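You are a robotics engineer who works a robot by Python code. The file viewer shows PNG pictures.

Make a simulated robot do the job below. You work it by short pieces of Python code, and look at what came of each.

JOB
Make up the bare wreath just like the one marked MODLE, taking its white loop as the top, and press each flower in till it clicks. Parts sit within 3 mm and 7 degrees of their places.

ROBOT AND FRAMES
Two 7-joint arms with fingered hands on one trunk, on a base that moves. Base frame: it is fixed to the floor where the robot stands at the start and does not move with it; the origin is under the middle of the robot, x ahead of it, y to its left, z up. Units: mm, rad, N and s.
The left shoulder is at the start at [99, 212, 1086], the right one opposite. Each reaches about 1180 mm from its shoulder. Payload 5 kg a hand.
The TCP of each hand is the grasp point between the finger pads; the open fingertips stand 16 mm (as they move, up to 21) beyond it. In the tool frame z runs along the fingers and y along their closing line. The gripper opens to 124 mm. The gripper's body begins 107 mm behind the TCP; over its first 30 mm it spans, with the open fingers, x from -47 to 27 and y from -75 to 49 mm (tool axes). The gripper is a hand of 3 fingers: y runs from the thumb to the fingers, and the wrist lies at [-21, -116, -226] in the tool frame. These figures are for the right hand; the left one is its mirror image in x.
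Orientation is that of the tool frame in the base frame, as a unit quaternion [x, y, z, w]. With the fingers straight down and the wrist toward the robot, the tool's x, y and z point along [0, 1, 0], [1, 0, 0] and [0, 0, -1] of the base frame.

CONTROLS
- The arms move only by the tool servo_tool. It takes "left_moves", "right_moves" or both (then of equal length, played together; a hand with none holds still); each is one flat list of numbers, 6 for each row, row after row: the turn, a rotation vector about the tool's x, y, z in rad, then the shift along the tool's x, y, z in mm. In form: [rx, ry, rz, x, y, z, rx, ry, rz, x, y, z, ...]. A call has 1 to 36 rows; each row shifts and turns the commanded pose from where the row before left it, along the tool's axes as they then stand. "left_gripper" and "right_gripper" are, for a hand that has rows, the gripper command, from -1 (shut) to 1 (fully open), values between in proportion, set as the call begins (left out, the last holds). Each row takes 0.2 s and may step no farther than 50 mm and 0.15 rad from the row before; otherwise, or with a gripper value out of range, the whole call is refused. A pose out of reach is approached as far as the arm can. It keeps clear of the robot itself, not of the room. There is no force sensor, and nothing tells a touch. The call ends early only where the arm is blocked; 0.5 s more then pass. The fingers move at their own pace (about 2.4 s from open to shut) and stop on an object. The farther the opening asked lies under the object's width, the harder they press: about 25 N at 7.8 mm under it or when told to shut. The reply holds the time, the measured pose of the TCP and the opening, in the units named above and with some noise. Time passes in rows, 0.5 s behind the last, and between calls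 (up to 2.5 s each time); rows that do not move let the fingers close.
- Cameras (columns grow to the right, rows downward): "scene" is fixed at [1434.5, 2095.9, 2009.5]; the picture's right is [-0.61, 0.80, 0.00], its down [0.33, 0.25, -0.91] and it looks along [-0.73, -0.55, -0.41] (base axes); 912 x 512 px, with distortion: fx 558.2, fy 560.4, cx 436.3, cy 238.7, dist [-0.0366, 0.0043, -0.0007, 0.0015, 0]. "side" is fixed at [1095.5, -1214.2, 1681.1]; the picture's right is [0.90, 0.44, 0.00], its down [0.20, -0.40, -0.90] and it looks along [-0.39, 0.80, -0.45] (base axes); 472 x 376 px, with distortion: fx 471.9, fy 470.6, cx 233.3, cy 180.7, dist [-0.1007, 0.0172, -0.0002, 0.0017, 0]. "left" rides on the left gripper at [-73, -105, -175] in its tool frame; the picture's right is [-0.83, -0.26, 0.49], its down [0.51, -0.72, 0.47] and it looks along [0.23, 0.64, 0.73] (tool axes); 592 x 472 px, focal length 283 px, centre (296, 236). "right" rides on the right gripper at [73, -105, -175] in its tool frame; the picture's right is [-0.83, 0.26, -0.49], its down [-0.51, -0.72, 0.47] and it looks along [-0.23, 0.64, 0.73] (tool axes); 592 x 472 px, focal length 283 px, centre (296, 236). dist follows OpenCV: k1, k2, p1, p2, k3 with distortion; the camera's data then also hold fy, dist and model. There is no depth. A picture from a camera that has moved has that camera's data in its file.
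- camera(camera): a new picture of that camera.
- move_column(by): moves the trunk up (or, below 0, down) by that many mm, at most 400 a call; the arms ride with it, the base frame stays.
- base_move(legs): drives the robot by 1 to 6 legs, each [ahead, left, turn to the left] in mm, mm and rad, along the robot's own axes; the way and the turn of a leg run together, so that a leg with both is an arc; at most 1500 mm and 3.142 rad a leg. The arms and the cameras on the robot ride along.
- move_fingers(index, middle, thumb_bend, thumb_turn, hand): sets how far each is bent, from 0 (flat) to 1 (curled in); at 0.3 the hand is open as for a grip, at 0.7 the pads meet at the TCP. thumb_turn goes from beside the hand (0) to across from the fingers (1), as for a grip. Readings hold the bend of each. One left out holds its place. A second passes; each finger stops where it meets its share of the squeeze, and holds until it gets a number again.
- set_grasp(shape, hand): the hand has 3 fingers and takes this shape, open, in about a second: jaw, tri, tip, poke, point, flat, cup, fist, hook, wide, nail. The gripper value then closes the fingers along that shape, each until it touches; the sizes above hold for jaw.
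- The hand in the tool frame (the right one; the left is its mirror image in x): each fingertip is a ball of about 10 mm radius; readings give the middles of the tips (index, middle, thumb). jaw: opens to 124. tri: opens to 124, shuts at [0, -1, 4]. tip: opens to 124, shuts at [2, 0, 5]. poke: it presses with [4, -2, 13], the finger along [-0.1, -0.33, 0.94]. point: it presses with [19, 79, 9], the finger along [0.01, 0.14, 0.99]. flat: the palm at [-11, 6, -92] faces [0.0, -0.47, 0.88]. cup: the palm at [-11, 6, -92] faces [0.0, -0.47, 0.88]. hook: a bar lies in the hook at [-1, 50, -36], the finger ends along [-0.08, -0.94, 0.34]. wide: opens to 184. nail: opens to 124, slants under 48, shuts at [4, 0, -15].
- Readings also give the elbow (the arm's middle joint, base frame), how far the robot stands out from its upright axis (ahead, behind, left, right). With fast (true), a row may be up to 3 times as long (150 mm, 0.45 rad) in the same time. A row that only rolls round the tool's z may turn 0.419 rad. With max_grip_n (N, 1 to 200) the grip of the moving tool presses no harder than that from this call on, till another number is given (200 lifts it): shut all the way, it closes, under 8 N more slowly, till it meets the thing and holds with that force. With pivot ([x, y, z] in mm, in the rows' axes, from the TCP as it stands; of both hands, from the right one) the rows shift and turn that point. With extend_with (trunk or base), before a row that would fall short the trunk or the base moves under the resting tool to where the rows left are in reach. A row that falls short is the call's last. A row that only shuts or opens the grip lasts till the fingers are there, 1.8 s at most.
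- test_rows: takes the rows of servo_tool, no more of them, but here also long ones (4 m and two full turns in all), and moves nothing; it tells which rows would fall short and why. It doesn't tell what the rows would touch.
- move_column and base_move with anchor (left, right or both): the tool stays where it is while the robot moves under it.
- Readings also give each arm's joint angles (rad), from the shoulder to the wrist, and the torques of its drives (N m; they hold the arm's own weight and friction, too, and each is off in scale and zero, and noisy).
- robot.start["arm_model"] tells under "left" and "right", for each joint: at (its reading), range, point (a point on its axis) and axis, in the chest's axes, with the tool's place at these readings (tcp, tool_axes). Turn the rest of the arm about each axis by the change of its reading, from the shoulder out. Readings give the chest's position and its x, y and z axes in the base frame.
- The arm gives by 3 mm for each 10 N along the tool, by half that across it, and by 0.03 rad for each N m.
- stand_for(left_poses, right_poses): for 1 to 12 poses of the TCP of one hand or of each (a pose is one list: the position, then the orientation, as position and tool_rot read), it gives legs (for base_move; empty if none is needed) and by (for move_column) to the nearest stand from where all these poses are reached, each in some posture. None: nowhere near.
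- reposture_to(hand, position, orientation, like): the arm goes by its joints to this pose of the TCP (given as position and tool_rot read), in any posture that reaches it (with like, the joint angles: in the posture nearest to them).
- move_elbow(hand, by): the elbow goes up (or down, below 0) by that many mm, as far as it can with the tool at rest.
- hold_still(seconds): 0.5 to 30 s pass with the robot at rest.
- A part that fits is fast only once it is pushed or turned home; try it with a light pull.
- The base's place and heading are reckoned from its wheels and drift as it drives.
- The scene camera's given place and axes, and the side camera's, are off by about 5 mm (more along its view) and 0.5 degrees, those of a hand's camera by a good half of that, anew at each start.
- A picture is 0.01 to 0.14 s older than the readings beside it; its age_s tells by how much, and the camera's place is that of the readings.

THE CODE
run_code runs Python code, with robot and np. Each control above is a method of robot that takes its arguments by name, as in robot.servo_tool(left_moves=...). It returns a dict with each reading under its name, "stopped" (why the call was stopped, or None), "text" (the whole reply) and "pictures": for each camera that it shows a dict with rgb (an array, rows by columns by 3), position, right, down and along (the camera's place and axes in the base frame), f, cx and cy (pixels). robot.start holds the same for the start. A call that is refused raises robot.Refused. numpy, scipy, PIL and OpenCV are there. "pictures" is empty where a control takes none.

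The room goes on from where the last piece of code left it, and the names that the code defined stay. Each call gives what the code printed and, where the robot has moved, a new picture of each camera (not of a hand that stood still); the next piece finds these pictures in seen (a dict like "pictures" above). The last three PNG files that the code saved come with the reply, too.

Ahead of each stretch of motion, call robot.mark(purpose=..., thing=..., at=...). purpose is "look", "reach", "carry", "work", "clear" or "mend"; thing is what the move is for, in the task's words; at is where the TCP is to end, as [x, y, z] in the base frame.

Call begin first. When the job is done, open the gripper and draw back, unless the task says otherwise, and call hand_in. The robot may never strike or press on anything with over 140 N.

Request:
begin()

```text
The code runs in /workdir/runs/start0.
time_s: 0.0
left_position: [625.2, 498.6, 1153.7]
left_tool_rot: [0.707, 0.707, -0.001, 0.0]
left_finger_gap: 123.7
left_shape: jaw
left_bend: [0.3, 0.3, 0.3, 0.97]
left_fingertips: [[-9.6, 71.7, 4.1], [15.5, 71.7, 6.1], [-0.1, -72.6, 2.0]]
left_joint angles: [1.686, 1.185, -0.173, 1.911, 1.307, -1.925, 0.405]
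left_joint torques: [24.09, 17.71, 12.55, -2.18, -0.58, 1.13, 0.03]
left_elbow: [276.9, 653.7, 1022.7]
right_position: [685.3, -97.9, 1126.2]
right_tool_rot: [0.707, 0.707, 0.0, 0.0]
right_finger_gap: 123.8
right_shape: jaw
right_bend: [0.3, 0.3, 0.3, 0.97]
right_fingertips: [[8.9, 70.2, 3.6], [-16.4, 71.7, 4.9], [-0.6, -71.7, 2.6]]
right_joint angles: [2.138, 0.618, -0.853, 2.026, 1.134, -2.011, 1.1]
right_joint torques: [41.53, -3.59, 14.18, -3.72, -0.33, 0.23, 0.55]
right_elbow: [506.1, -468.7, 1081.1]
trunk travel left (down, up): [-275.0, 288.0]
robot x, y, heading: [-1.0, 2.0, 0.004]
stands out: [782.0, 297.0, 743.0, 560.0]
chest position: [82.1, 0.5, 1097.4]
chest axes: [[0.8074, 0.0, -0.59], [0.0, 1.0, 0.0], [0.59, 0.0, 0.8074]]
at 0 s; pictures: scene, right, left, side
```

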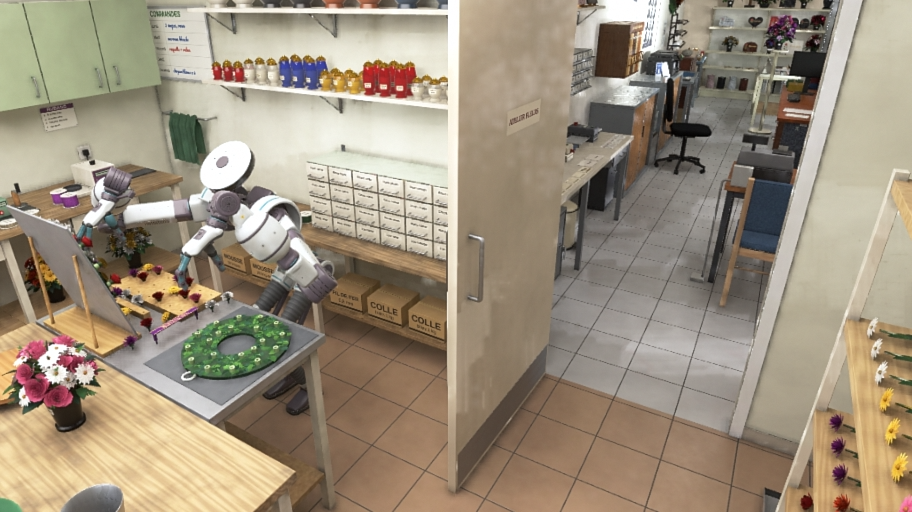

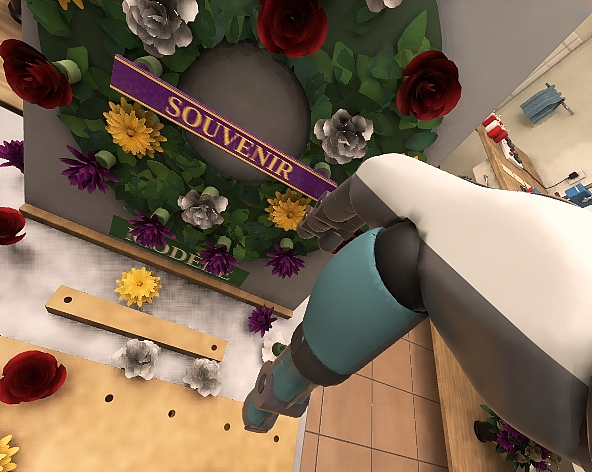

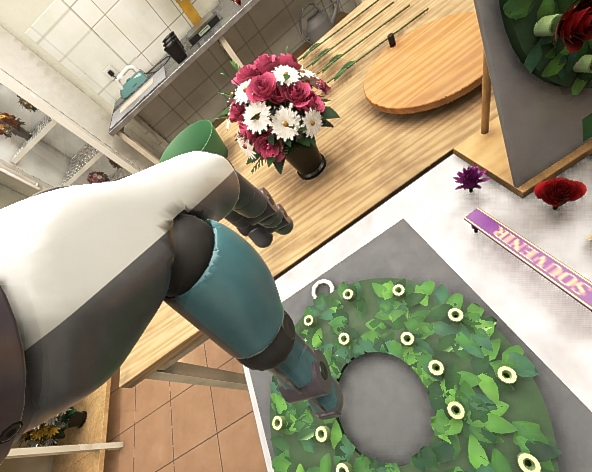

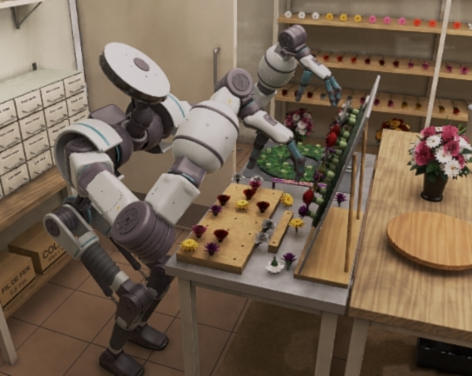

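```python
from PIL import Image
import cv2, json
S=robot.start
print(S.keys())
for k,p in S['pictures'].items():
    print(k,{a:(b if a!='rgb' else b.shape) for a,b in p.items()})
print(S['arm_model'])
def save(p,name,box=None,z=3):
    im=Image.fromarray(p['rgb'] if isinstance(p,dict) else p)
    if box: im=im.crop(box)
    im=im.resize((int(im.width*z),int(im.height*z)),Image.LANCZOS); im.save(name)
P=S['pictures']
save(P['scene'],'a.png',(0,160,340,440),4)
save(P['side'],'b.png',(140,50,400,330),4)
save(P['right'],'c.png',None,2.4)
```

```text
dict_keys(['stopped', 'text', 'time_s', 'left_position', 'left_tool_rot', 'left_finger_gap', 'left_shape', 'left_bend', 'left_fingertips', 'left_joint angles', 'left_joint torques', 'left_elbow', 'right_position', 'right_tool_rot', 'right_finger_gap', 'right_shape', 'right_bend', 'right_fingertips', 'right_joint angles', 'right_joint torques', 'right_elbow', 'trunk travel left (down, up)', 'robot x, y, heading', 'stands out', 'chest position', 'chest axes', 'pictures', 'arm_model'])
scene {'position': array([1434.5, 2095.9, 2009.5]), 'right': array([-0.6067,  0.795 ,  0.    ]), 'down': array([ 0.326 ,  0.2488, -0.9121]), 'along': array([-0.7251, -0.5533, -0.4101]), 'f': 558.2, 'cx': 436.3, 'cy': 238.7, 'fy': 560.4, 'dist': array([-0.0366,  0.0043, -0.0007,  0.0015,  0.    ]), 'model': 'radial', 'age_s': 0.047, 'rgb': (512, 912, 3)}
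right {'position': array([ 581.2,  -25.8, 1301.3]), 'right': array([ 0.2601, -0.8302,  0.4932]), 'down': array([-0.7215, -0.5065, -0.4721]), 'along': array([ 0.6417, -0.2331, -0.7307]), 'f': 282.6, 'cx': 296.0, 'cy': 236.0, 'age_s': 0.047, 'rgb': (472, 592, 3)}
left {'position': array([ 519.7,  425.1, 1328.9]), 'right': array([-0.2619, -0.8313, -0.4903]), 'down': array([-0.7226,  0.5057, -0.4713]), 'along': array([ 0.6397,  0.2309, -0.7331]), 'f': 282.6, 'cx': 296.0, 'cy': 236.0, 'age_s': 0.037, 'rgb': (472, 592, 3)}
side {'position': array([ 1095.5, -1214.2,  1681.1]), 'right': array([0.8988, 0.4384, 0.    ]), 'down': array([ 0.1955, -0.4009, -0.895 ]), 'along': array([-0.3924,  0.8044, -0.446 ]), 'f': 471.9, 'cx': 233.3, 'cy': 180.7, 'fy': 470.6, 'dist': array([-0.1007,  0.0172, -0.0002,  0.0017,  0.    ]), 'model': 'radial', 'age_s': 0.043, 'rgb': (376, 472, 3)}
{'left': {'at': [1.68529, 1.1849, -0.17296, 1.91044, 1.30812, -1.9244, 0.40561], 'range': [[-1.15192, 2.96706], [-0.40143, 2.56563], [-2.56563, 2.56563], [0.03491, 2.51327], [-2.86234, 2.86234], [-2.00713, 2.00713], [-3.00197, 3.00197]], 'point': [[20.0, 127.9, 0.0], [20.0, 211.7, 0.0], [73.7, 344.7, 6.2], [200.5, 652.6, 56.4], [202.2, 631.0, 200.5], [177.8, 519.9, 478.5], [230.5, 519.9, 462.5]], 'axis': [[0.0, -1.0, 0.0], [-0.1142, 0.0, 0.9935], [-0.3739, -0.9265, -0.043], [0.9263, -0.3707, -0.0668], [0.0812, 0.3698, -0.9256], [-0.1146, -0.919, -0.3772], [-0.957, 0.0002, 0.2902]], 'slides': [False, False, False, False, False, False, False], 'tcp': [404.3, 498.5, 364.6], 'tool_axes': [[0.0001, 1.0, -0.0005], [0.8077, 0.0002, 0.5896], [0.5896, -0.0004, -0.8077]]}, 'right': {'at': [2.1382, 0.61872, -0.85382, 2.02563, 1.13411, -2.0101, 1.09956], 'range': [[-1.15192, 2.96706], [-0.40143, 2.56563], [-2.56563, 2.56563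], [0.03491, 2.51327], [-2.86234, 2.86234], [-2.00713, 2.00713], [-3.00197, 3.00197]], 'point': [[20.0, -128.0, 0.0], [20.0, -211.7, 0.0], [118.6, -295.0, 62.8], [349.2, -467.1, 237.8], [330.9, -362.2, 337.4], [244.4, -120.0, 492.5], [297.1, -120.0, 476.5]], 'axis': [[0.0, -1.0, 0.0], [0.5375, 0.0, -0.8433], [0.687, -0.58, 0.4378], [-0.7265, -0.5353, 0.4308], [-0.2879, 0.8064, 0.5165], [0.2581, -0.454, 0.8528], [0.9571, 0.0, -0.2897]], 'slides': [False, False, False, False, False, False, False], 'tcp': [471.0, -98.7, 378.7], 'tool_axes': [[0.0001, 1.0, 0.0001], [0.8074, -0.0001, 0.5901], [0.5901, 0.0, -0.8074]]}}
at 0 s; pictures: a.png, b.png, c.png
```

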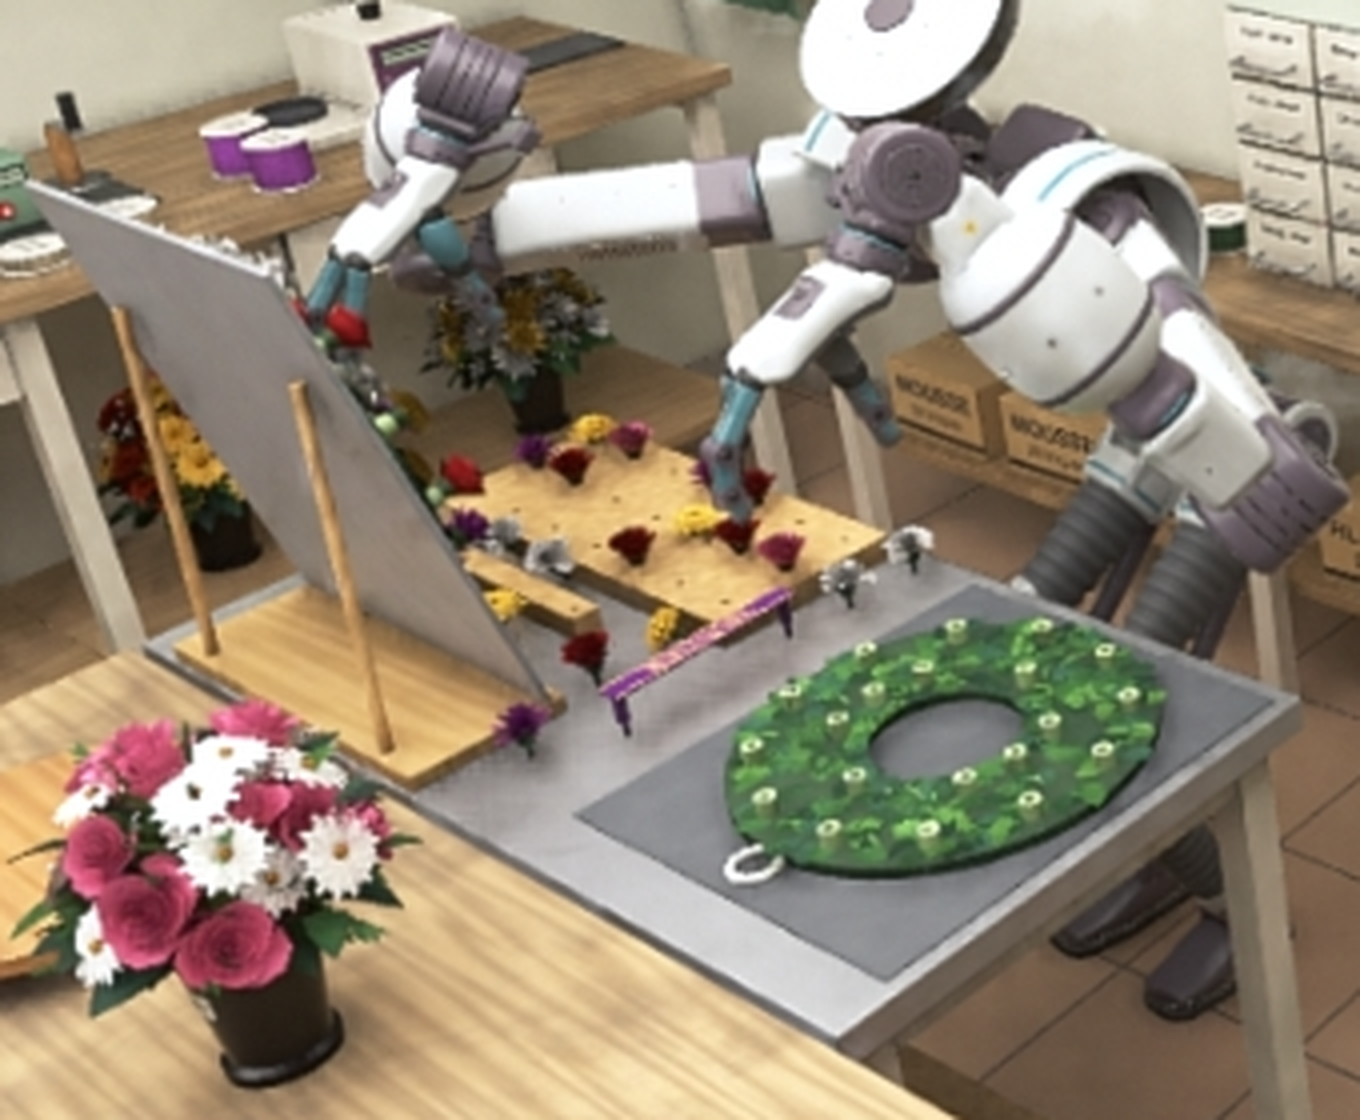

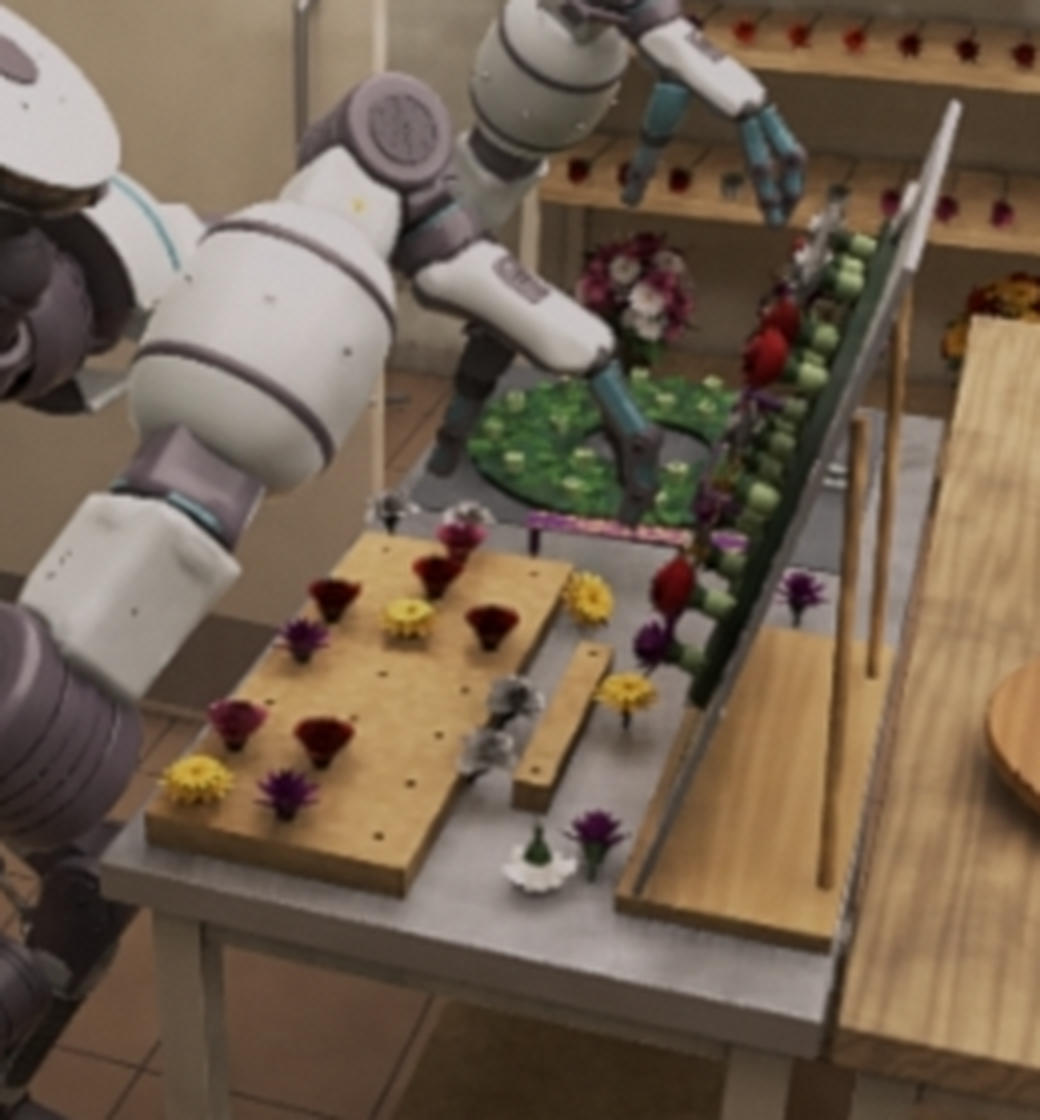

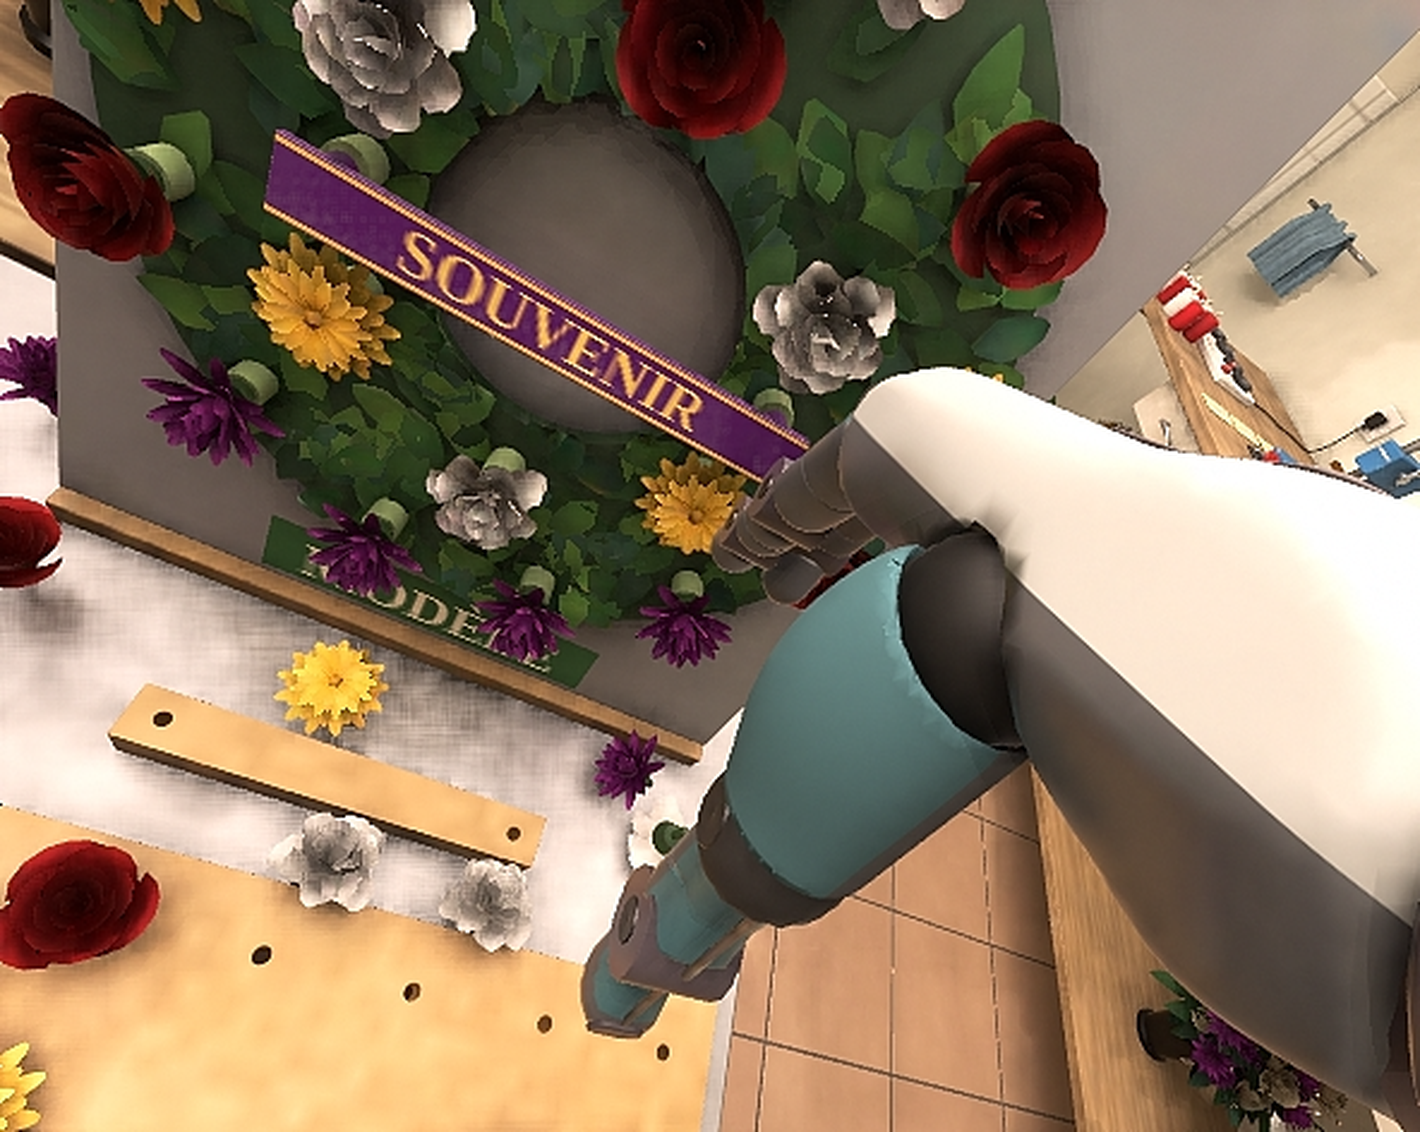

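```python
def avg(cam,n=6):
    L=[robot.camera(camera=cam)['pictures'][cam] for i in range(n)]
    p=dict(L[-1]); p['rgb']=np.mean([l['rgb'].astype(float) for l in L],0).round().astype(np.uint8)
    for k in ['position','right','down','along']:
        p[k]=np.mean([l[k] for l in L],0)
    return p
sc0=avg('scene'); sd0=avg('side'); l0=avg('left',3); r0=avg('right',3)
save(l0,'a.png',None,2.4)
save(sc0,'b.png',(90,245,330,425),6)
save(sd0,'c.png',(160,130,380,300),6)
print(robot.camera(camera='left')['text'])
```

```text
taken
at 0 s; pictures: a.png, b.png, c.png
```

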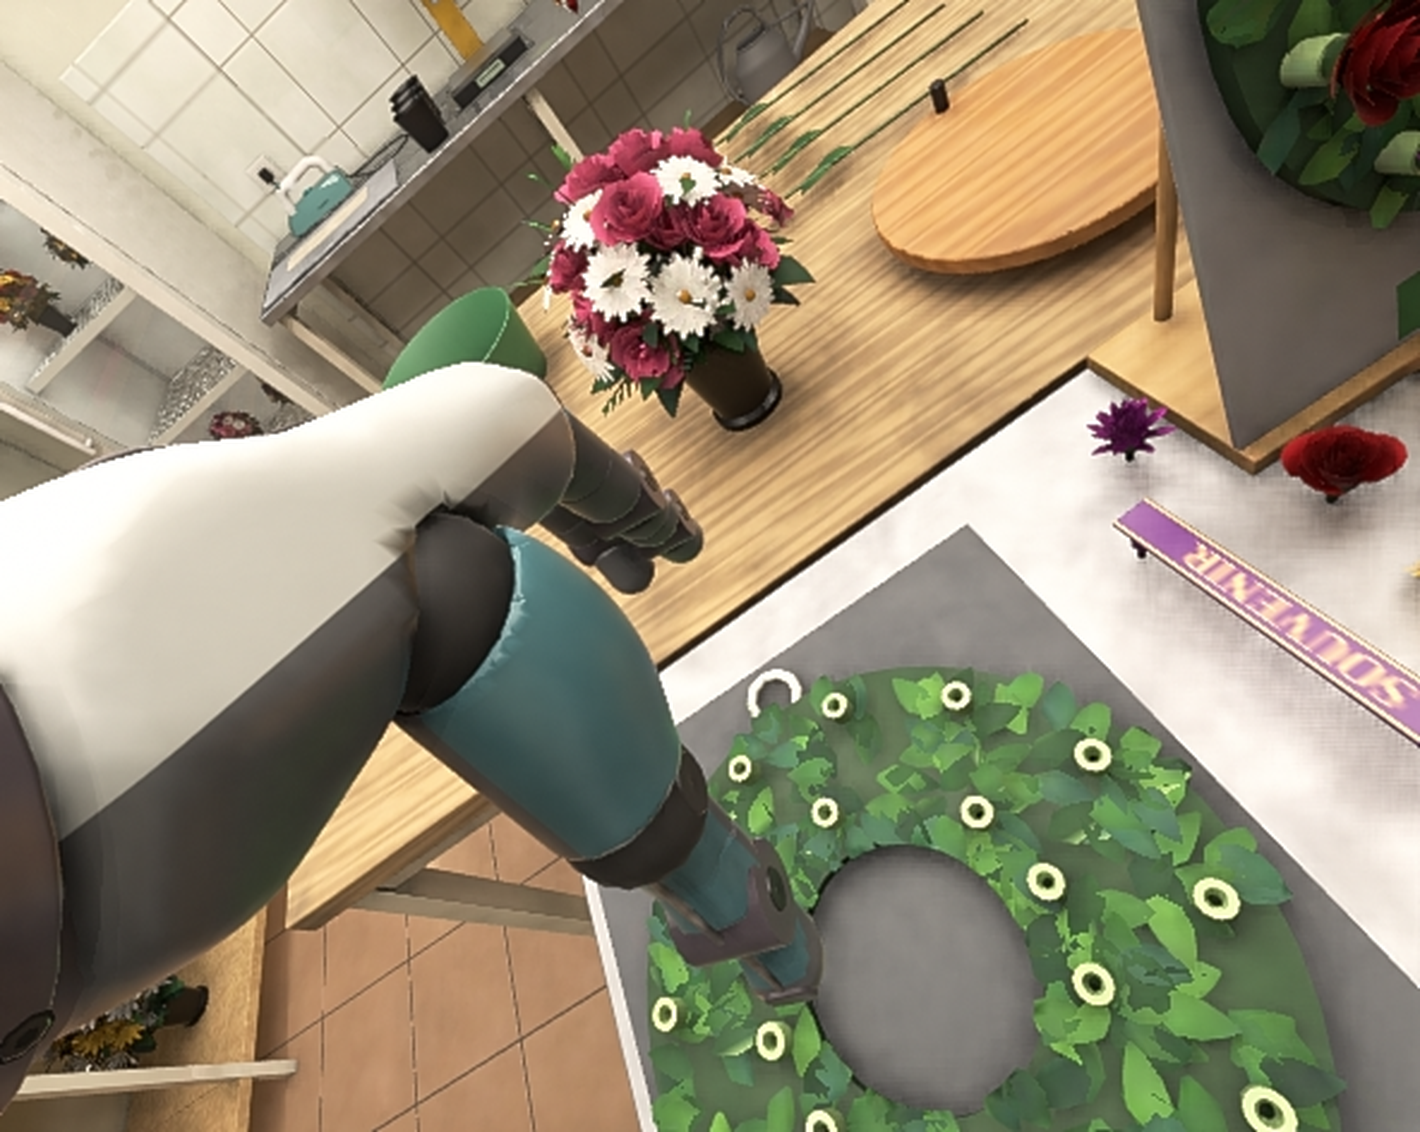

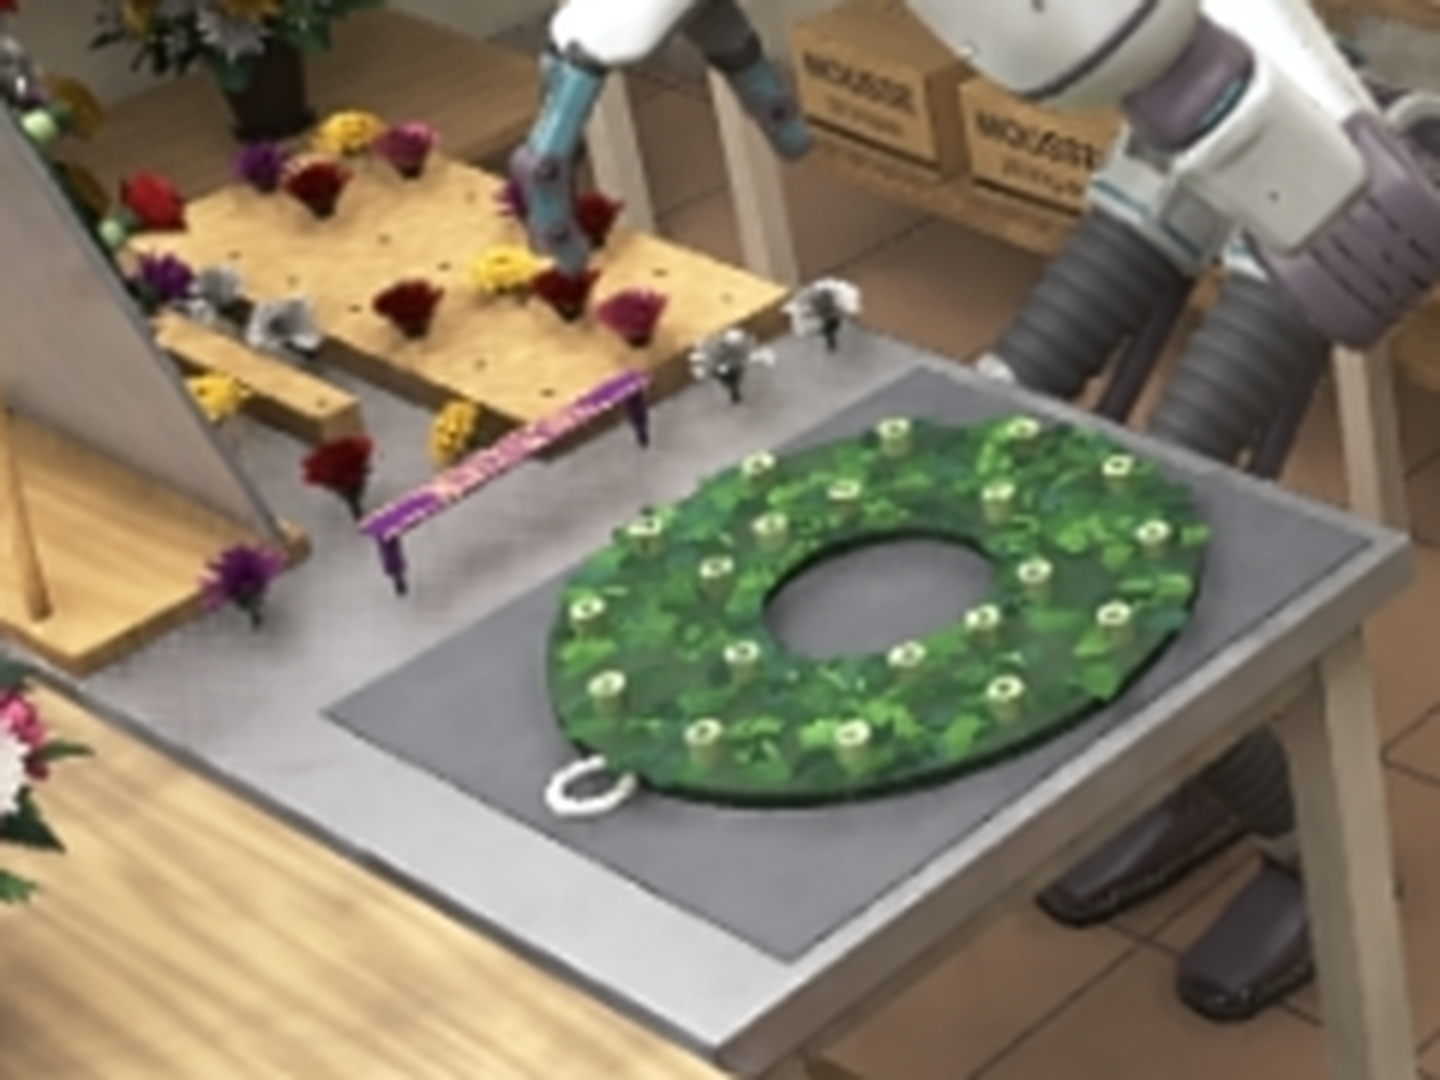

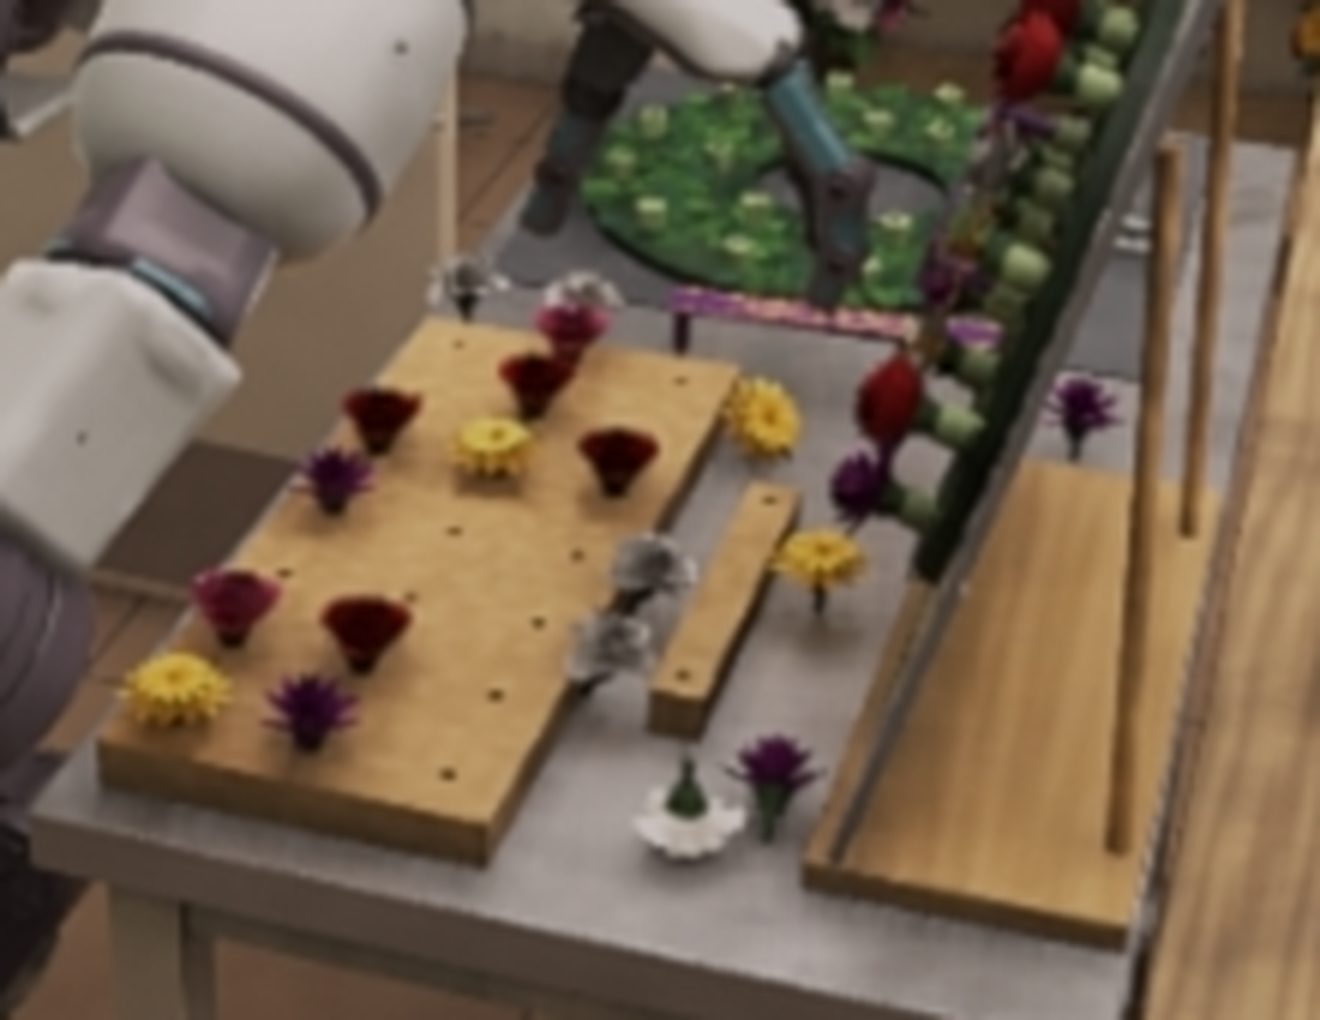

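```python
from scipy.spatial.transform import Rotation as Rot
from scipy.optimize import least_squares
np.set_printoptions(precision=1,suppress=True,linewidth=160)
def KM(p): return np.array([[p['f'],0,p['cx']],[0,p.get('fy',p['f']),p['cy']],[0,0,1.]])
def RM(p):
    M=np.array([p['right'],p['down'],p['along']],float); u,s,vt=np.linalg.svd(M); return u@vt
def ray(p,uv):
    d=p.get('dist',None)
    if d is None: x=np.array([(uv[0]-p['cx'])/p['f'],(uv[1]-p['cy'])/p['f']])
    else: x=cv2.undistortPoints(np.array([[uv]],float),KM(p),np.array(d,float))[0,0]
    v=RM(p).T@np.array([x[0],x[1],1.]); return np.array(p['position'],float),v/np.linalg.norm(v)
def proj(p,X):
    X=np.atleast_2d(np.array(X,float)); c=(X-p['position'])@RM(p).T
    d=p.get('dist',np.zeros(5))
    return cv2.projectPoints(c,np.zeros(3),np.zeros(3),KM(p),np.array(d,float))[0][:,0].squeeze()
def onz(p,uv,z):
    o,v=ray(p,uv); return o+v*(z-o[2])/v[2]
def tri(*obs):
    A=np.zeros((3,3));b=np.zeros(3);R=[]
    for p,uv in obs:
        o,v=ray(p,uv); M=np.eye(3)-np.outer(v,v); A+=M;b+=M@o;R.append((M,o))
    X=np.linalg.solve(A,b); return X,np.array([np.linalg.norm(M@(X-o)) for M,o in R])
def Z(uv,box=(0,0),z=1): return (box[0]+(uv[0]+.5)/z-.5, box[1]+(uv[1]+.5)/z-.5)
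SC=lambda u,v:(sc0,Z((u,v),(90,245),6)); SD=lambda u,v:(sd0,Z((u,v),(160,130),6))
L0=lambda u,v:(l0,Z((u,v),(0,0),2.4)); R0=lambda u,v:(r0,Z((u,v),(0,0),2.4))
print('mat corner',tri(SC(322,713),L0(968,524)))
print('purple tip',tri(SC(256,625),L0(1130,460),SD(1075,458)))
print('red tip',tri(SC(358,513),L0(1331,502)))
print('ribbon peg far',tri(SC(402,593),L0(1143,557)))
print('ribbon peg near',tri(SC(644,442),SD(681,352)))
print('grey1 tip',tri(SC(830,349),SD(467,319)))
print('bar hole1',tri(SC(322,403),SD(769,499),R0(163,718)))
print('bar hole2',tri(SD(683,675),R0(513,833)))
print('board hole',tri(SD(447,774),R0(663,1052)),tri(SD(495,694),R0(544,1023)),tri(SD(538,623),R0(412,991)),tri(SD(577,554),R0(261,954)))
print('board corner',tri(SC(790,290),SD(428,320)),tri(SC(548,434),SD(738,368)))
print('socks',tri(SC(607,684),L0(834,705)),tri(SC(704,732),L0(740,767)),tri(SC(586,608),L0(956,695)),tri(SC(645,526),L0(1092,753)),tri(SC(758,463),L0(1215,898)),tri(SC(895,430),L0(1269,1109)),sep='\n')
print('easel corner',tri(SD(805,865),R0(700,745)))
```

```text
mat corner (array([823.8, 367.7, 858.6]), array([6.3, 6.3]))
purple tip (array([801.2, 251.8, 858.8]), array([5.6, 7.2, 5.3]))
red tip (array([708.9, 191.5, 861. ]), array([5., 5.]))
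ribbon peg far (array([734.3, 290.2, 857.5]), array([5.6, 5.6]))
ribbon peg near (array([545.7, 263.1, 862.9]), array([6.1, 6.1]))
grey1 tip (array([402. , 251.9, 859.7]), array([5.4, 5.4]))
bar hole1 (array([668.7,  85.5, 882.5]), array([3.5, 5.8, 4.6]))
bar hole2 (array([ 688.9, -100.7,  888.2]), array([2.8, 2.8]))
board hole (array([ 619.4, -227.9,  887.6]), array([2.3, 2.3])) (array([ 611.6, -157.3,  887.8]), array([2.5, 2.5])) (array([604. , -88.1, 887.2]), array([2.8, 2.8])) (array([596. , -18.2, 888.3]), array([3.4, 3.4]))
board corner (array([397.1, 201.5, 882.8]), array([2.9, 2.9])) (array([592.9, 232.7, 878.4]), array([4., 4.]))
socks
(array([728.1, 515.8, 888.4]), array([5.8, 5.8]))
(array([719.4, 598. , 888. ]), array([6., 6.]))
(array([695.3, 439.5, 888.3]), array([5.3, 5.3]))
(array([628.5, 390.8, 889.1]), array([5.9, 5.9]))
(array([545.7, 381.5, 887. ]), array([5.6, 5.6]))
(array([469.3, 413.5, 883.9]), array([6., 6.]))
easel corner (array([ 794.5, -201.7,  877. ]), array([7.3, 7.3]))
at 0 s; pictures: none, as the robot has not moved
```

```python
SC4=lambda u,v:(sc0,Z((u,v),(0,160),4)); SD4=lambda u,v:(sd0,Z((u,v),(140,50),4))
print('top right',tri(SC4(28,181),SD4(913,268)))
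print('top left',tri(SC4(282,288),SD4(957,102)))
print('bot left',tri(SC4(552,700),L0(1236,447),R0(60,487)))
print('bot right',tri(SD(838,860),R0(698,745)))
r=robot.camera(camera='right'); print(r.keys())
np.set_printoptions(precision=4)
for i in range(5):
    p=robot.camera(camera='right')['pictures']['right']; print(p['position'],p['along'],p['right'],p['age_s'])
np.set_printoptions(precision=1)
a=robot.camera(camera='right')['pictures']['right']['rgb'].astype(float); b=robot.camera(camera='right')['pictures']['right']['rgb'].astype(float)
print((a-b).std())
print([m for m in dir(robot) if not m.startswith('_')])
```

```text
top right (array([ 927.5, -173.3, 1338.7]), array([2.1, 2.1]))
top left (array([ 879.4,  245.8, 1334.8]), array([5.6, 5.6]))
bot left (array([760.4, 207.9, 874.8]), array([6.7, 7.9, 2.4]))
bot right (array([ 801.2, -197.6,  877. ]), array([0.2, 0.2]))
dict_keys(['stopped', 'text', 'taken', 'pictures'])
[ 581.2  -25.8 1301.3] [ 0.6417 -0.2331 -0.7307] [ 0.2601 -0.8302  0.4932] 0.047
[ 581.2  -25.8 1301.3] [ 0.6417 -0.2331 -0.7307] [ 0.2601 -0.8302  0.4932] 0.047
[ 581.2  -25.8 1301.3] [ 0.6417 -0.2331 -0.7307] [ 0.2601 -0.8302  0.4932] 0.047
[ 581.2  -25.8 1301.3] [ 0.6417 -0.2331 -0.7307] [ 0.2601 -0.8302  0.4932] 0.047
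[ 581.2  -25.8 1301.3] [ 0.6417 -0.2331 -0.7307] [ 0.2601 -0.8302  0.4932] 0.047
2.6627877758131033
['Refused', 'start']
at 0 s; pictures: none, as the robot has not moved
```

```python
R_DOWN=Rot.from_matrix(np.array([[0,1,0],[1,0,0],[0,0,-1.]]).T)
def ori(yaw=0,pitch=0,roll=0):
    # yaw about base z (deg), pitch>0 tilts fingers forward
    return Rot.from_euler('z',yaw,degrees=True)*Rot.from_euler('y',-pitch,degrees=True)*Rot.from_euler('x',roll,degrees=True)*R_DOWN
cmd={h:(np.array(S[h+'_position'],float),Rot.from_quat(S[h+'_tool_rot'])) for h in ('left','right')}
last=S
CAMT={}
for h in ('left','right'):
    p=S['pictures'][h]; P_,R_=cmd[h]
    CAMT[h]=(R_.inv().apply(p['position']-P_), RM(p)@R_.as_matrix())
    print(h,CAMT[h][0]); print(np.round(CAMT[h][1],4).tolist())
def vcam(h,P_,R_):
    M=CAMT[h][1]@R_.as_matrix().T
    return dict(position=P_+R_.apply(CAMT[h][0]),right=M[0],down=M[1],along=M[2],f=282.6,cx=296.,cy=236.)
def rows_from(poses,start):
    out=[];P0,R0_=start
    for P1,R1 in poses:
        out+=list((R0_.inv()*R1).as_rotvec())+list(R0_.inv().apply(P1-P0)); P0,R0_=P1,R1
    return [float(x) for x in out]
def path(start,wps,v=42,w=0.12,blend=40,n=None,acc=14,vend=None):
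    # smooth path through waypoints, corners rounded; returns poses one per row
    pts=[start]+list(wps)
    Ps=[];Qs=[]
    for (a,ra),(b,rb) in zip(pts[:-1],pts[1:]):
        rv=(ra.inv()*rb).as_rotvec(); L=max(np.linalg.norm(b-a),np.linalg.norm(rv)*v/w,1e-3)
        m=max(int(np.ceil(L)),1)
        t=np.arange(m)/m
        Ps.append(a+(b-a)*t[:,None]); Qs.append((ra*Rot.from_rotvec(rv*t[:,None])).as_quat())
    Ps=np.vstack(Ps+[pts[-1][0][None]]);Qs=np.vstack(Qs+[pts[-1][1].as_quat()[None]])
    for i in range(1,len(Qs)):
        if Qs[i]@Qs[i-1]<0: Qs[i]*=-1
    X=np.hstack([Ps,Qs]);N=len(X)
    if len(wps)>1 and blend>0:
        Y=X.copy();C=np.vstack([np.zeros((1,7)),np.cumsum(X,0)])
        for i in range(N):
            k=int(min(blend,i,N-1-i)); Y[i]=(C[i+k+1]-C[i-k])/(2*k+1)
        X=Y
    L=N-1
    def prof(m):
        i=np.arange(m); return np.minimum(np.minimum((i+1)*acc,(m-i)*(vend or acc)),v).astype(float)
    m=1
    while prof(m).sum()<L: m+=1
    if n: m=max(m,n)
    s=np.cumsum(prof(m)); s=s/s[-1]*L
    out=[]
    for x in s:
        i=min(int(x),N-2);f=x-i; y=X[i]*(1-f)+X[i+1]*f; out.append((y[:3],Rot.from_quat(y[3:])))
    out[-1]=(np.array(pts[-1][0],float),pts[-1][1])
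    return out
# arm model
AM=S['arm_model']
def fk(h,q):
    a=AM[h]; T=np.eye(4); pts=[]
    for i in range(7):
        ax=np.array(a['axis'][i]);ax=ax/np.linalg.norm(ax);pt=np.array(a['point'][i])
        pts.append(T[:3,:3]@pt+T[:3,3])
        Rj=Rot.from_rotvec(ax*(q[i]-a['at'][i])).as_matrix();Tj=np.eye(4);Tj[:3,:3]=Rj;Tj[:3,3]=pt-Rj@pt;T=T@Tj
    return T[:3,:3]@np.array(a['tcp'])+T[:3,3],T[:3,:3]@np.array(a['tool_axes']).T,np.array(pts)
def ik(h,P_,R_,q0,chest=None,shift=(0,0,0)):
    r=chest or last
    cp=np.array(r['chest position'])+np.array(shift);CA=np.array(r['chest axes']).T
    rg=np.array(AM[h]['range'])
    def res(q):
        p,M,_=fk(h,q)
        return np.r_[(cp+CA@p-P_),300*Rot.from_matrix((CA@M).T@R_.as_matrix()).as_rotvec(),1.0*(q-q0)]
    s=least_squares(res,np.clip(q0,rg[:,0]+.021,rg[:,1]-.021),bounds=(rg[:,0]+.02,rg[:,1]-.02))
    return s.x,np.linalg.norm(s.fun[:6]),cp+fk(h,s.x)[2]@CA.T
q,e,pts=ik('right',*cmd['right'],np.array(S['right_joint angles'])); print(np.round(q,2).tolist(),e,pts)
print(np.array(S['chest position'])+np.array(S['chest axes']).T@np.array(AM['right']['tcp']))
# candidate view
mc=np.array([795,15,1120.]);ex=np.array([0.11,-0.99,0]);ez=np.array([0.26,0.03,0.965])
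ring=np.array([mc+200*(np.cos(t)*ex+np.sin(t)*ez) for t in np.linspace(0,2*np.pi,12,endpoint=False)])
for P_,R_ in [(np.array([580,-100,1150.]),ori(-15,15)),(np.array([560,-60,1150.]),ori(-15,15)),(np.array([560,-60,1120.]),ori(-15,20)),(np.array([540,-60,1100.]),ori(-10,20))]:
    c=vcam('right',P_,R_); print(c['position'],proj(c,ring).round().tolist())
    print(robot.test_rows(right_moves=rows_from(path(cmd['right'],[(P_,R_)]),cmd['right']))['text'])
```

```text
left [ -73.7 -105.7 -174.9]
[[-0.8306, -0.2612, 0.4919], [0.5063, -0.7219, 0.4716], [0.2319, 0.6408, 0.7319]]
right [  72.1 -104.1 -175.1]
[[-0.8301, 0.2601, -0.4932], [-0.5065, -0.7215, 0.4721], [-0.2331, 0.6417, 0.7307]]
[2.16, 0.63, -0.88, 2.03, 1.16, -1.99, 1.11] 0.0004121428042410012 [[  98.2 -127.5 1085.6]
 [  98.2 -211.2 1085.6]
 [ 213.8 -296.3 1081.1]
 [ 500.7 -472.2 1092.9]
 [ 545.6 -365.6 1181.7]
 [ 569.5 -119.2 1351.8]
 [ 602.6 -119.2 1307.8]]
[ 685.8  -98.2 1125.3]
[ 457.8    7.4 1292.2] [[316.0, 190.0], [337.0, 120.0], [324.0, 29.0], [256.0, -70.0], [129.0, -133.0], [-8.0, -100.0], [-65.0, 21.0], [-29.0, 147.0], [51.0, 228.0], [136.0, 263.0], [211.0, 263.0], [272.0, 238.0]]
every row is in reach
right fingertips at the last pose, as now bent (base frame): [[651.0, -110.0, 1164.0], [646.0, -135.0, 1163.0], [515.0, -83.0, 1129.0]]
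[ 437.8   47.4 1292.2] [[334.0, 193.0], [355.0, 129.0], [346.0, 47.0], [290.0, -37.0], [185.0, -87.0], [69.0, -56.0], [12.0, 47.0], [33.0, 156.0], [96.0, 229.0], [169.0, 261.0], [236.0, 261.0], [292.0, 238.0]]
every row is in reach
right fingertips at the last pose, as now bent (base frame): [[631.0, -70.0, 1164.0], [626.0, -94.0, 1164.0], [495.0, -43.0, 1129.0]]
[ 426.3   50.5 1248.9] [[336.0, 191.0], [357.0, 125.0], [348.0, 43.0], [296.0, -41.0], [195.0, -96.0], [78.0, -75.0], [12.0, 26.0], [26.0, 144.0], [90.0, 225.0], [166.0, 262.0], [236.0, 263.0], [294.0, 237.0]]
every row is in reach
right fingertips at the last pose, as now bent (base frame): [[629.0, -70.0, 1140.0], [624.0, -94.0, 1140.0], [497.0, -43.0, 1093.0]]
[ 397.2   38.4 1228.9] [[353.0, 185.0], [376.0, 120.0], [369.0, 40.0], [322.0, -40.0], [232.0, -89.0], [129.0, -70.0], [67.0, 18.0], [70.0, 124.0], [119.0, 204.0], [186.0, 245.0], [253.0, 252.0], [310.0, 230.0]]
every row is in reach
right fingertips at the last pose, as now bent (base frame): [[610.0, -64.0, 1120.0], [607.0, -89.0, 1120.0], [475.0, -49.0, 1073.0]]
at 0 s; pictures: scene, side
```

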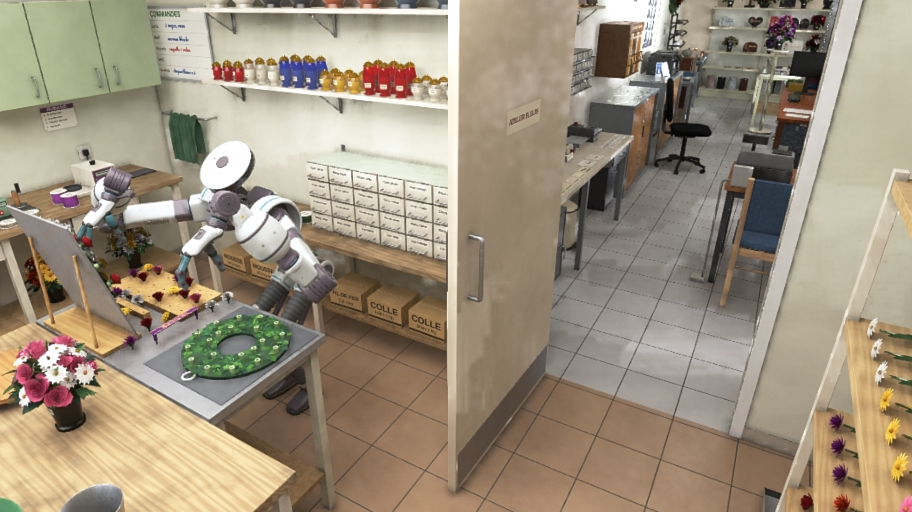

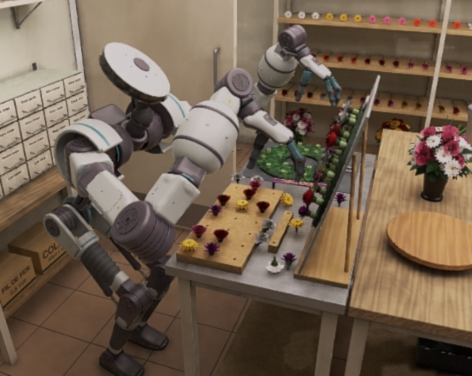

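```python
LOG=[]
def note_pics(r,tag):
    global last
    last=r
    ent={'tag':tag,'r':{k:v for k,v in r.items() if k!='pictures'},'pics':r.get('pictures',{}),'cmd':dict(cmd)}
    LOG.append(ent); return ent
def meas(h,r=None):
    r=r or last; return np.array(r[h+'_position'],float),Rot.from_quat(r[h+'_tool_rot'])
def report(r,hs):
    for h in hs:
        P_,R_=meas(h,r); print(h,'at',P_,'err',P_-cmd[h][0],'rot err(base,deg)',np.round(np.degrees((R_*cmd[h][1].inv()).as_rotvec()),2).tolist(),'gap',r[h+'_finger_gap'],'t',r['time_s'],'stopped',r['stopped'])
def play(tag='',quiet=False,left=None,right=None,**kw):
    hs=[h for h,p in (('left',left),('right',right)) if p]
    pp={'left':left,'right':right}
    n=max(len(pp[h]) for h in hs)
    for h in hs:
        ps=list(pp[h])+[pp[h][-1]]*(n-len(pp[h])); kw[h+'_moves']=rows_from(ps,cmd[h])
    r=robot.servo_tool(**kw)
    for h in hs: cmd[h]=(np.array(pp[h][-1][0],float),pp[h][-1][1])
    note_pics(r,tag)
    if not quiet or r['stopped']: report(r,hs)
    if r['stopped']: print(r['text'])
    return r
P_,R_=np.array([550,-40,1130.]),ori(-12,31)
c=vcam('right',P_,R_); print(c['position'],proj(c,ring).round().tolist())
pp=path(cmd['right'],[(P_,R_)])
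print(len(pp),robot.test_rows(right_moves=rows_from(pp,cmd['right']))['text'])
robot.mark(purpose='look',thing='the wreath marked MODELE',at=P_.tolist())
r=play('look model',right=pp)
print(r['text'])
m1=avg('right',4); save(m1,'a.png',(0,0,440,400),3.2)
```

```text
[ 389.5   67.8 1226.5] [[327.0, 228.0], [344.0, 170.0], [333.0, 105.0], [291.0, 43.0], [215.0, 5.0], [123.0, 16.0], [56.0, 86.0], [50.0, 182.0], [97.0, 259.0], [166.0, 297.0], [235.0, 298.0], [290.0, 272.0]]
7 every row is in reach
right fingertips at the last pose, as now bent (base frame): [[615.0, -45.0, 1163.0], [611.0, -70.0, 1163.0], [492.0, -28.0, 1091.0]]
right at [ 552.1  -40.3 1130.4] err [ 2.1 -0.3  0.4] rot err(base,deg) [0.02, -0.2, -0.29] gap 123.8 t 2.1 stopped None
time_s: 2.1
left_position: [625.7, 498.4, 1153.4]
left_tool_rot: [0.707, 0.707, -0.001, -0.001]
left_finger_gap: 123.7
left_shape: jaw
left_bend: [0.3, 0.3, 0.3, 0.97]
left_fingertips: [[-9.6, 71.7, 4.1], [15.5, 71.7, 6.1], [-0.1, -72.6, 2.0]]
left_joint angles: [1.676, 1.187, -0.171, 1.913, 1.307, -1.918, 0.407]
left_joint torques: [24.73, 17.84, 12.5, -2.41, -0.57, 0.99, 0.02]
left_elbow: [277.6, 652.7, 1028.1]
right_position: [552.1, -40.3, 1130.4]
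right_tool_rot: [0.75, 0.604, 0.169, 0.209]
right_finger_gap: 123.8
right_shape: jaw
right_bend: [0.3, 0.3, 0.3, 0.97]
right_fingertips: [[8.9, 70.2, 3.6], [-16.4, 71.7, 4.9], [-0.6, -71.7, 2.6]]
right_joint angles: [2.747, 0.571, -1.494, 2.515, 1.087, -2.016, 1.953]
right_joint torques: [30.3, -4.92, 12.28, -11.2, -0.79, -0.84, 0.6]
right_elbow: [455.4, -441.9, 1311.2]
right joints allow a turn about the tool's z of: [0.349, 0.0]
trunk travel left (down, up): [-275.0, 288.0]
robot x, y, heading: [-1.0, 2.0, 0.004]
stands out: [721.0, 297.0, 743.0, 518.0]
chest position: [82.6, -0.8, 1098.5]
chest axes: [[0.8083, 0.0, -0.5887], [0.0001, 1.0, 0.0001], [0.5887, -0.0001, 0.8083]]
at 2 s; pictures: scene, right, side, a.png
```

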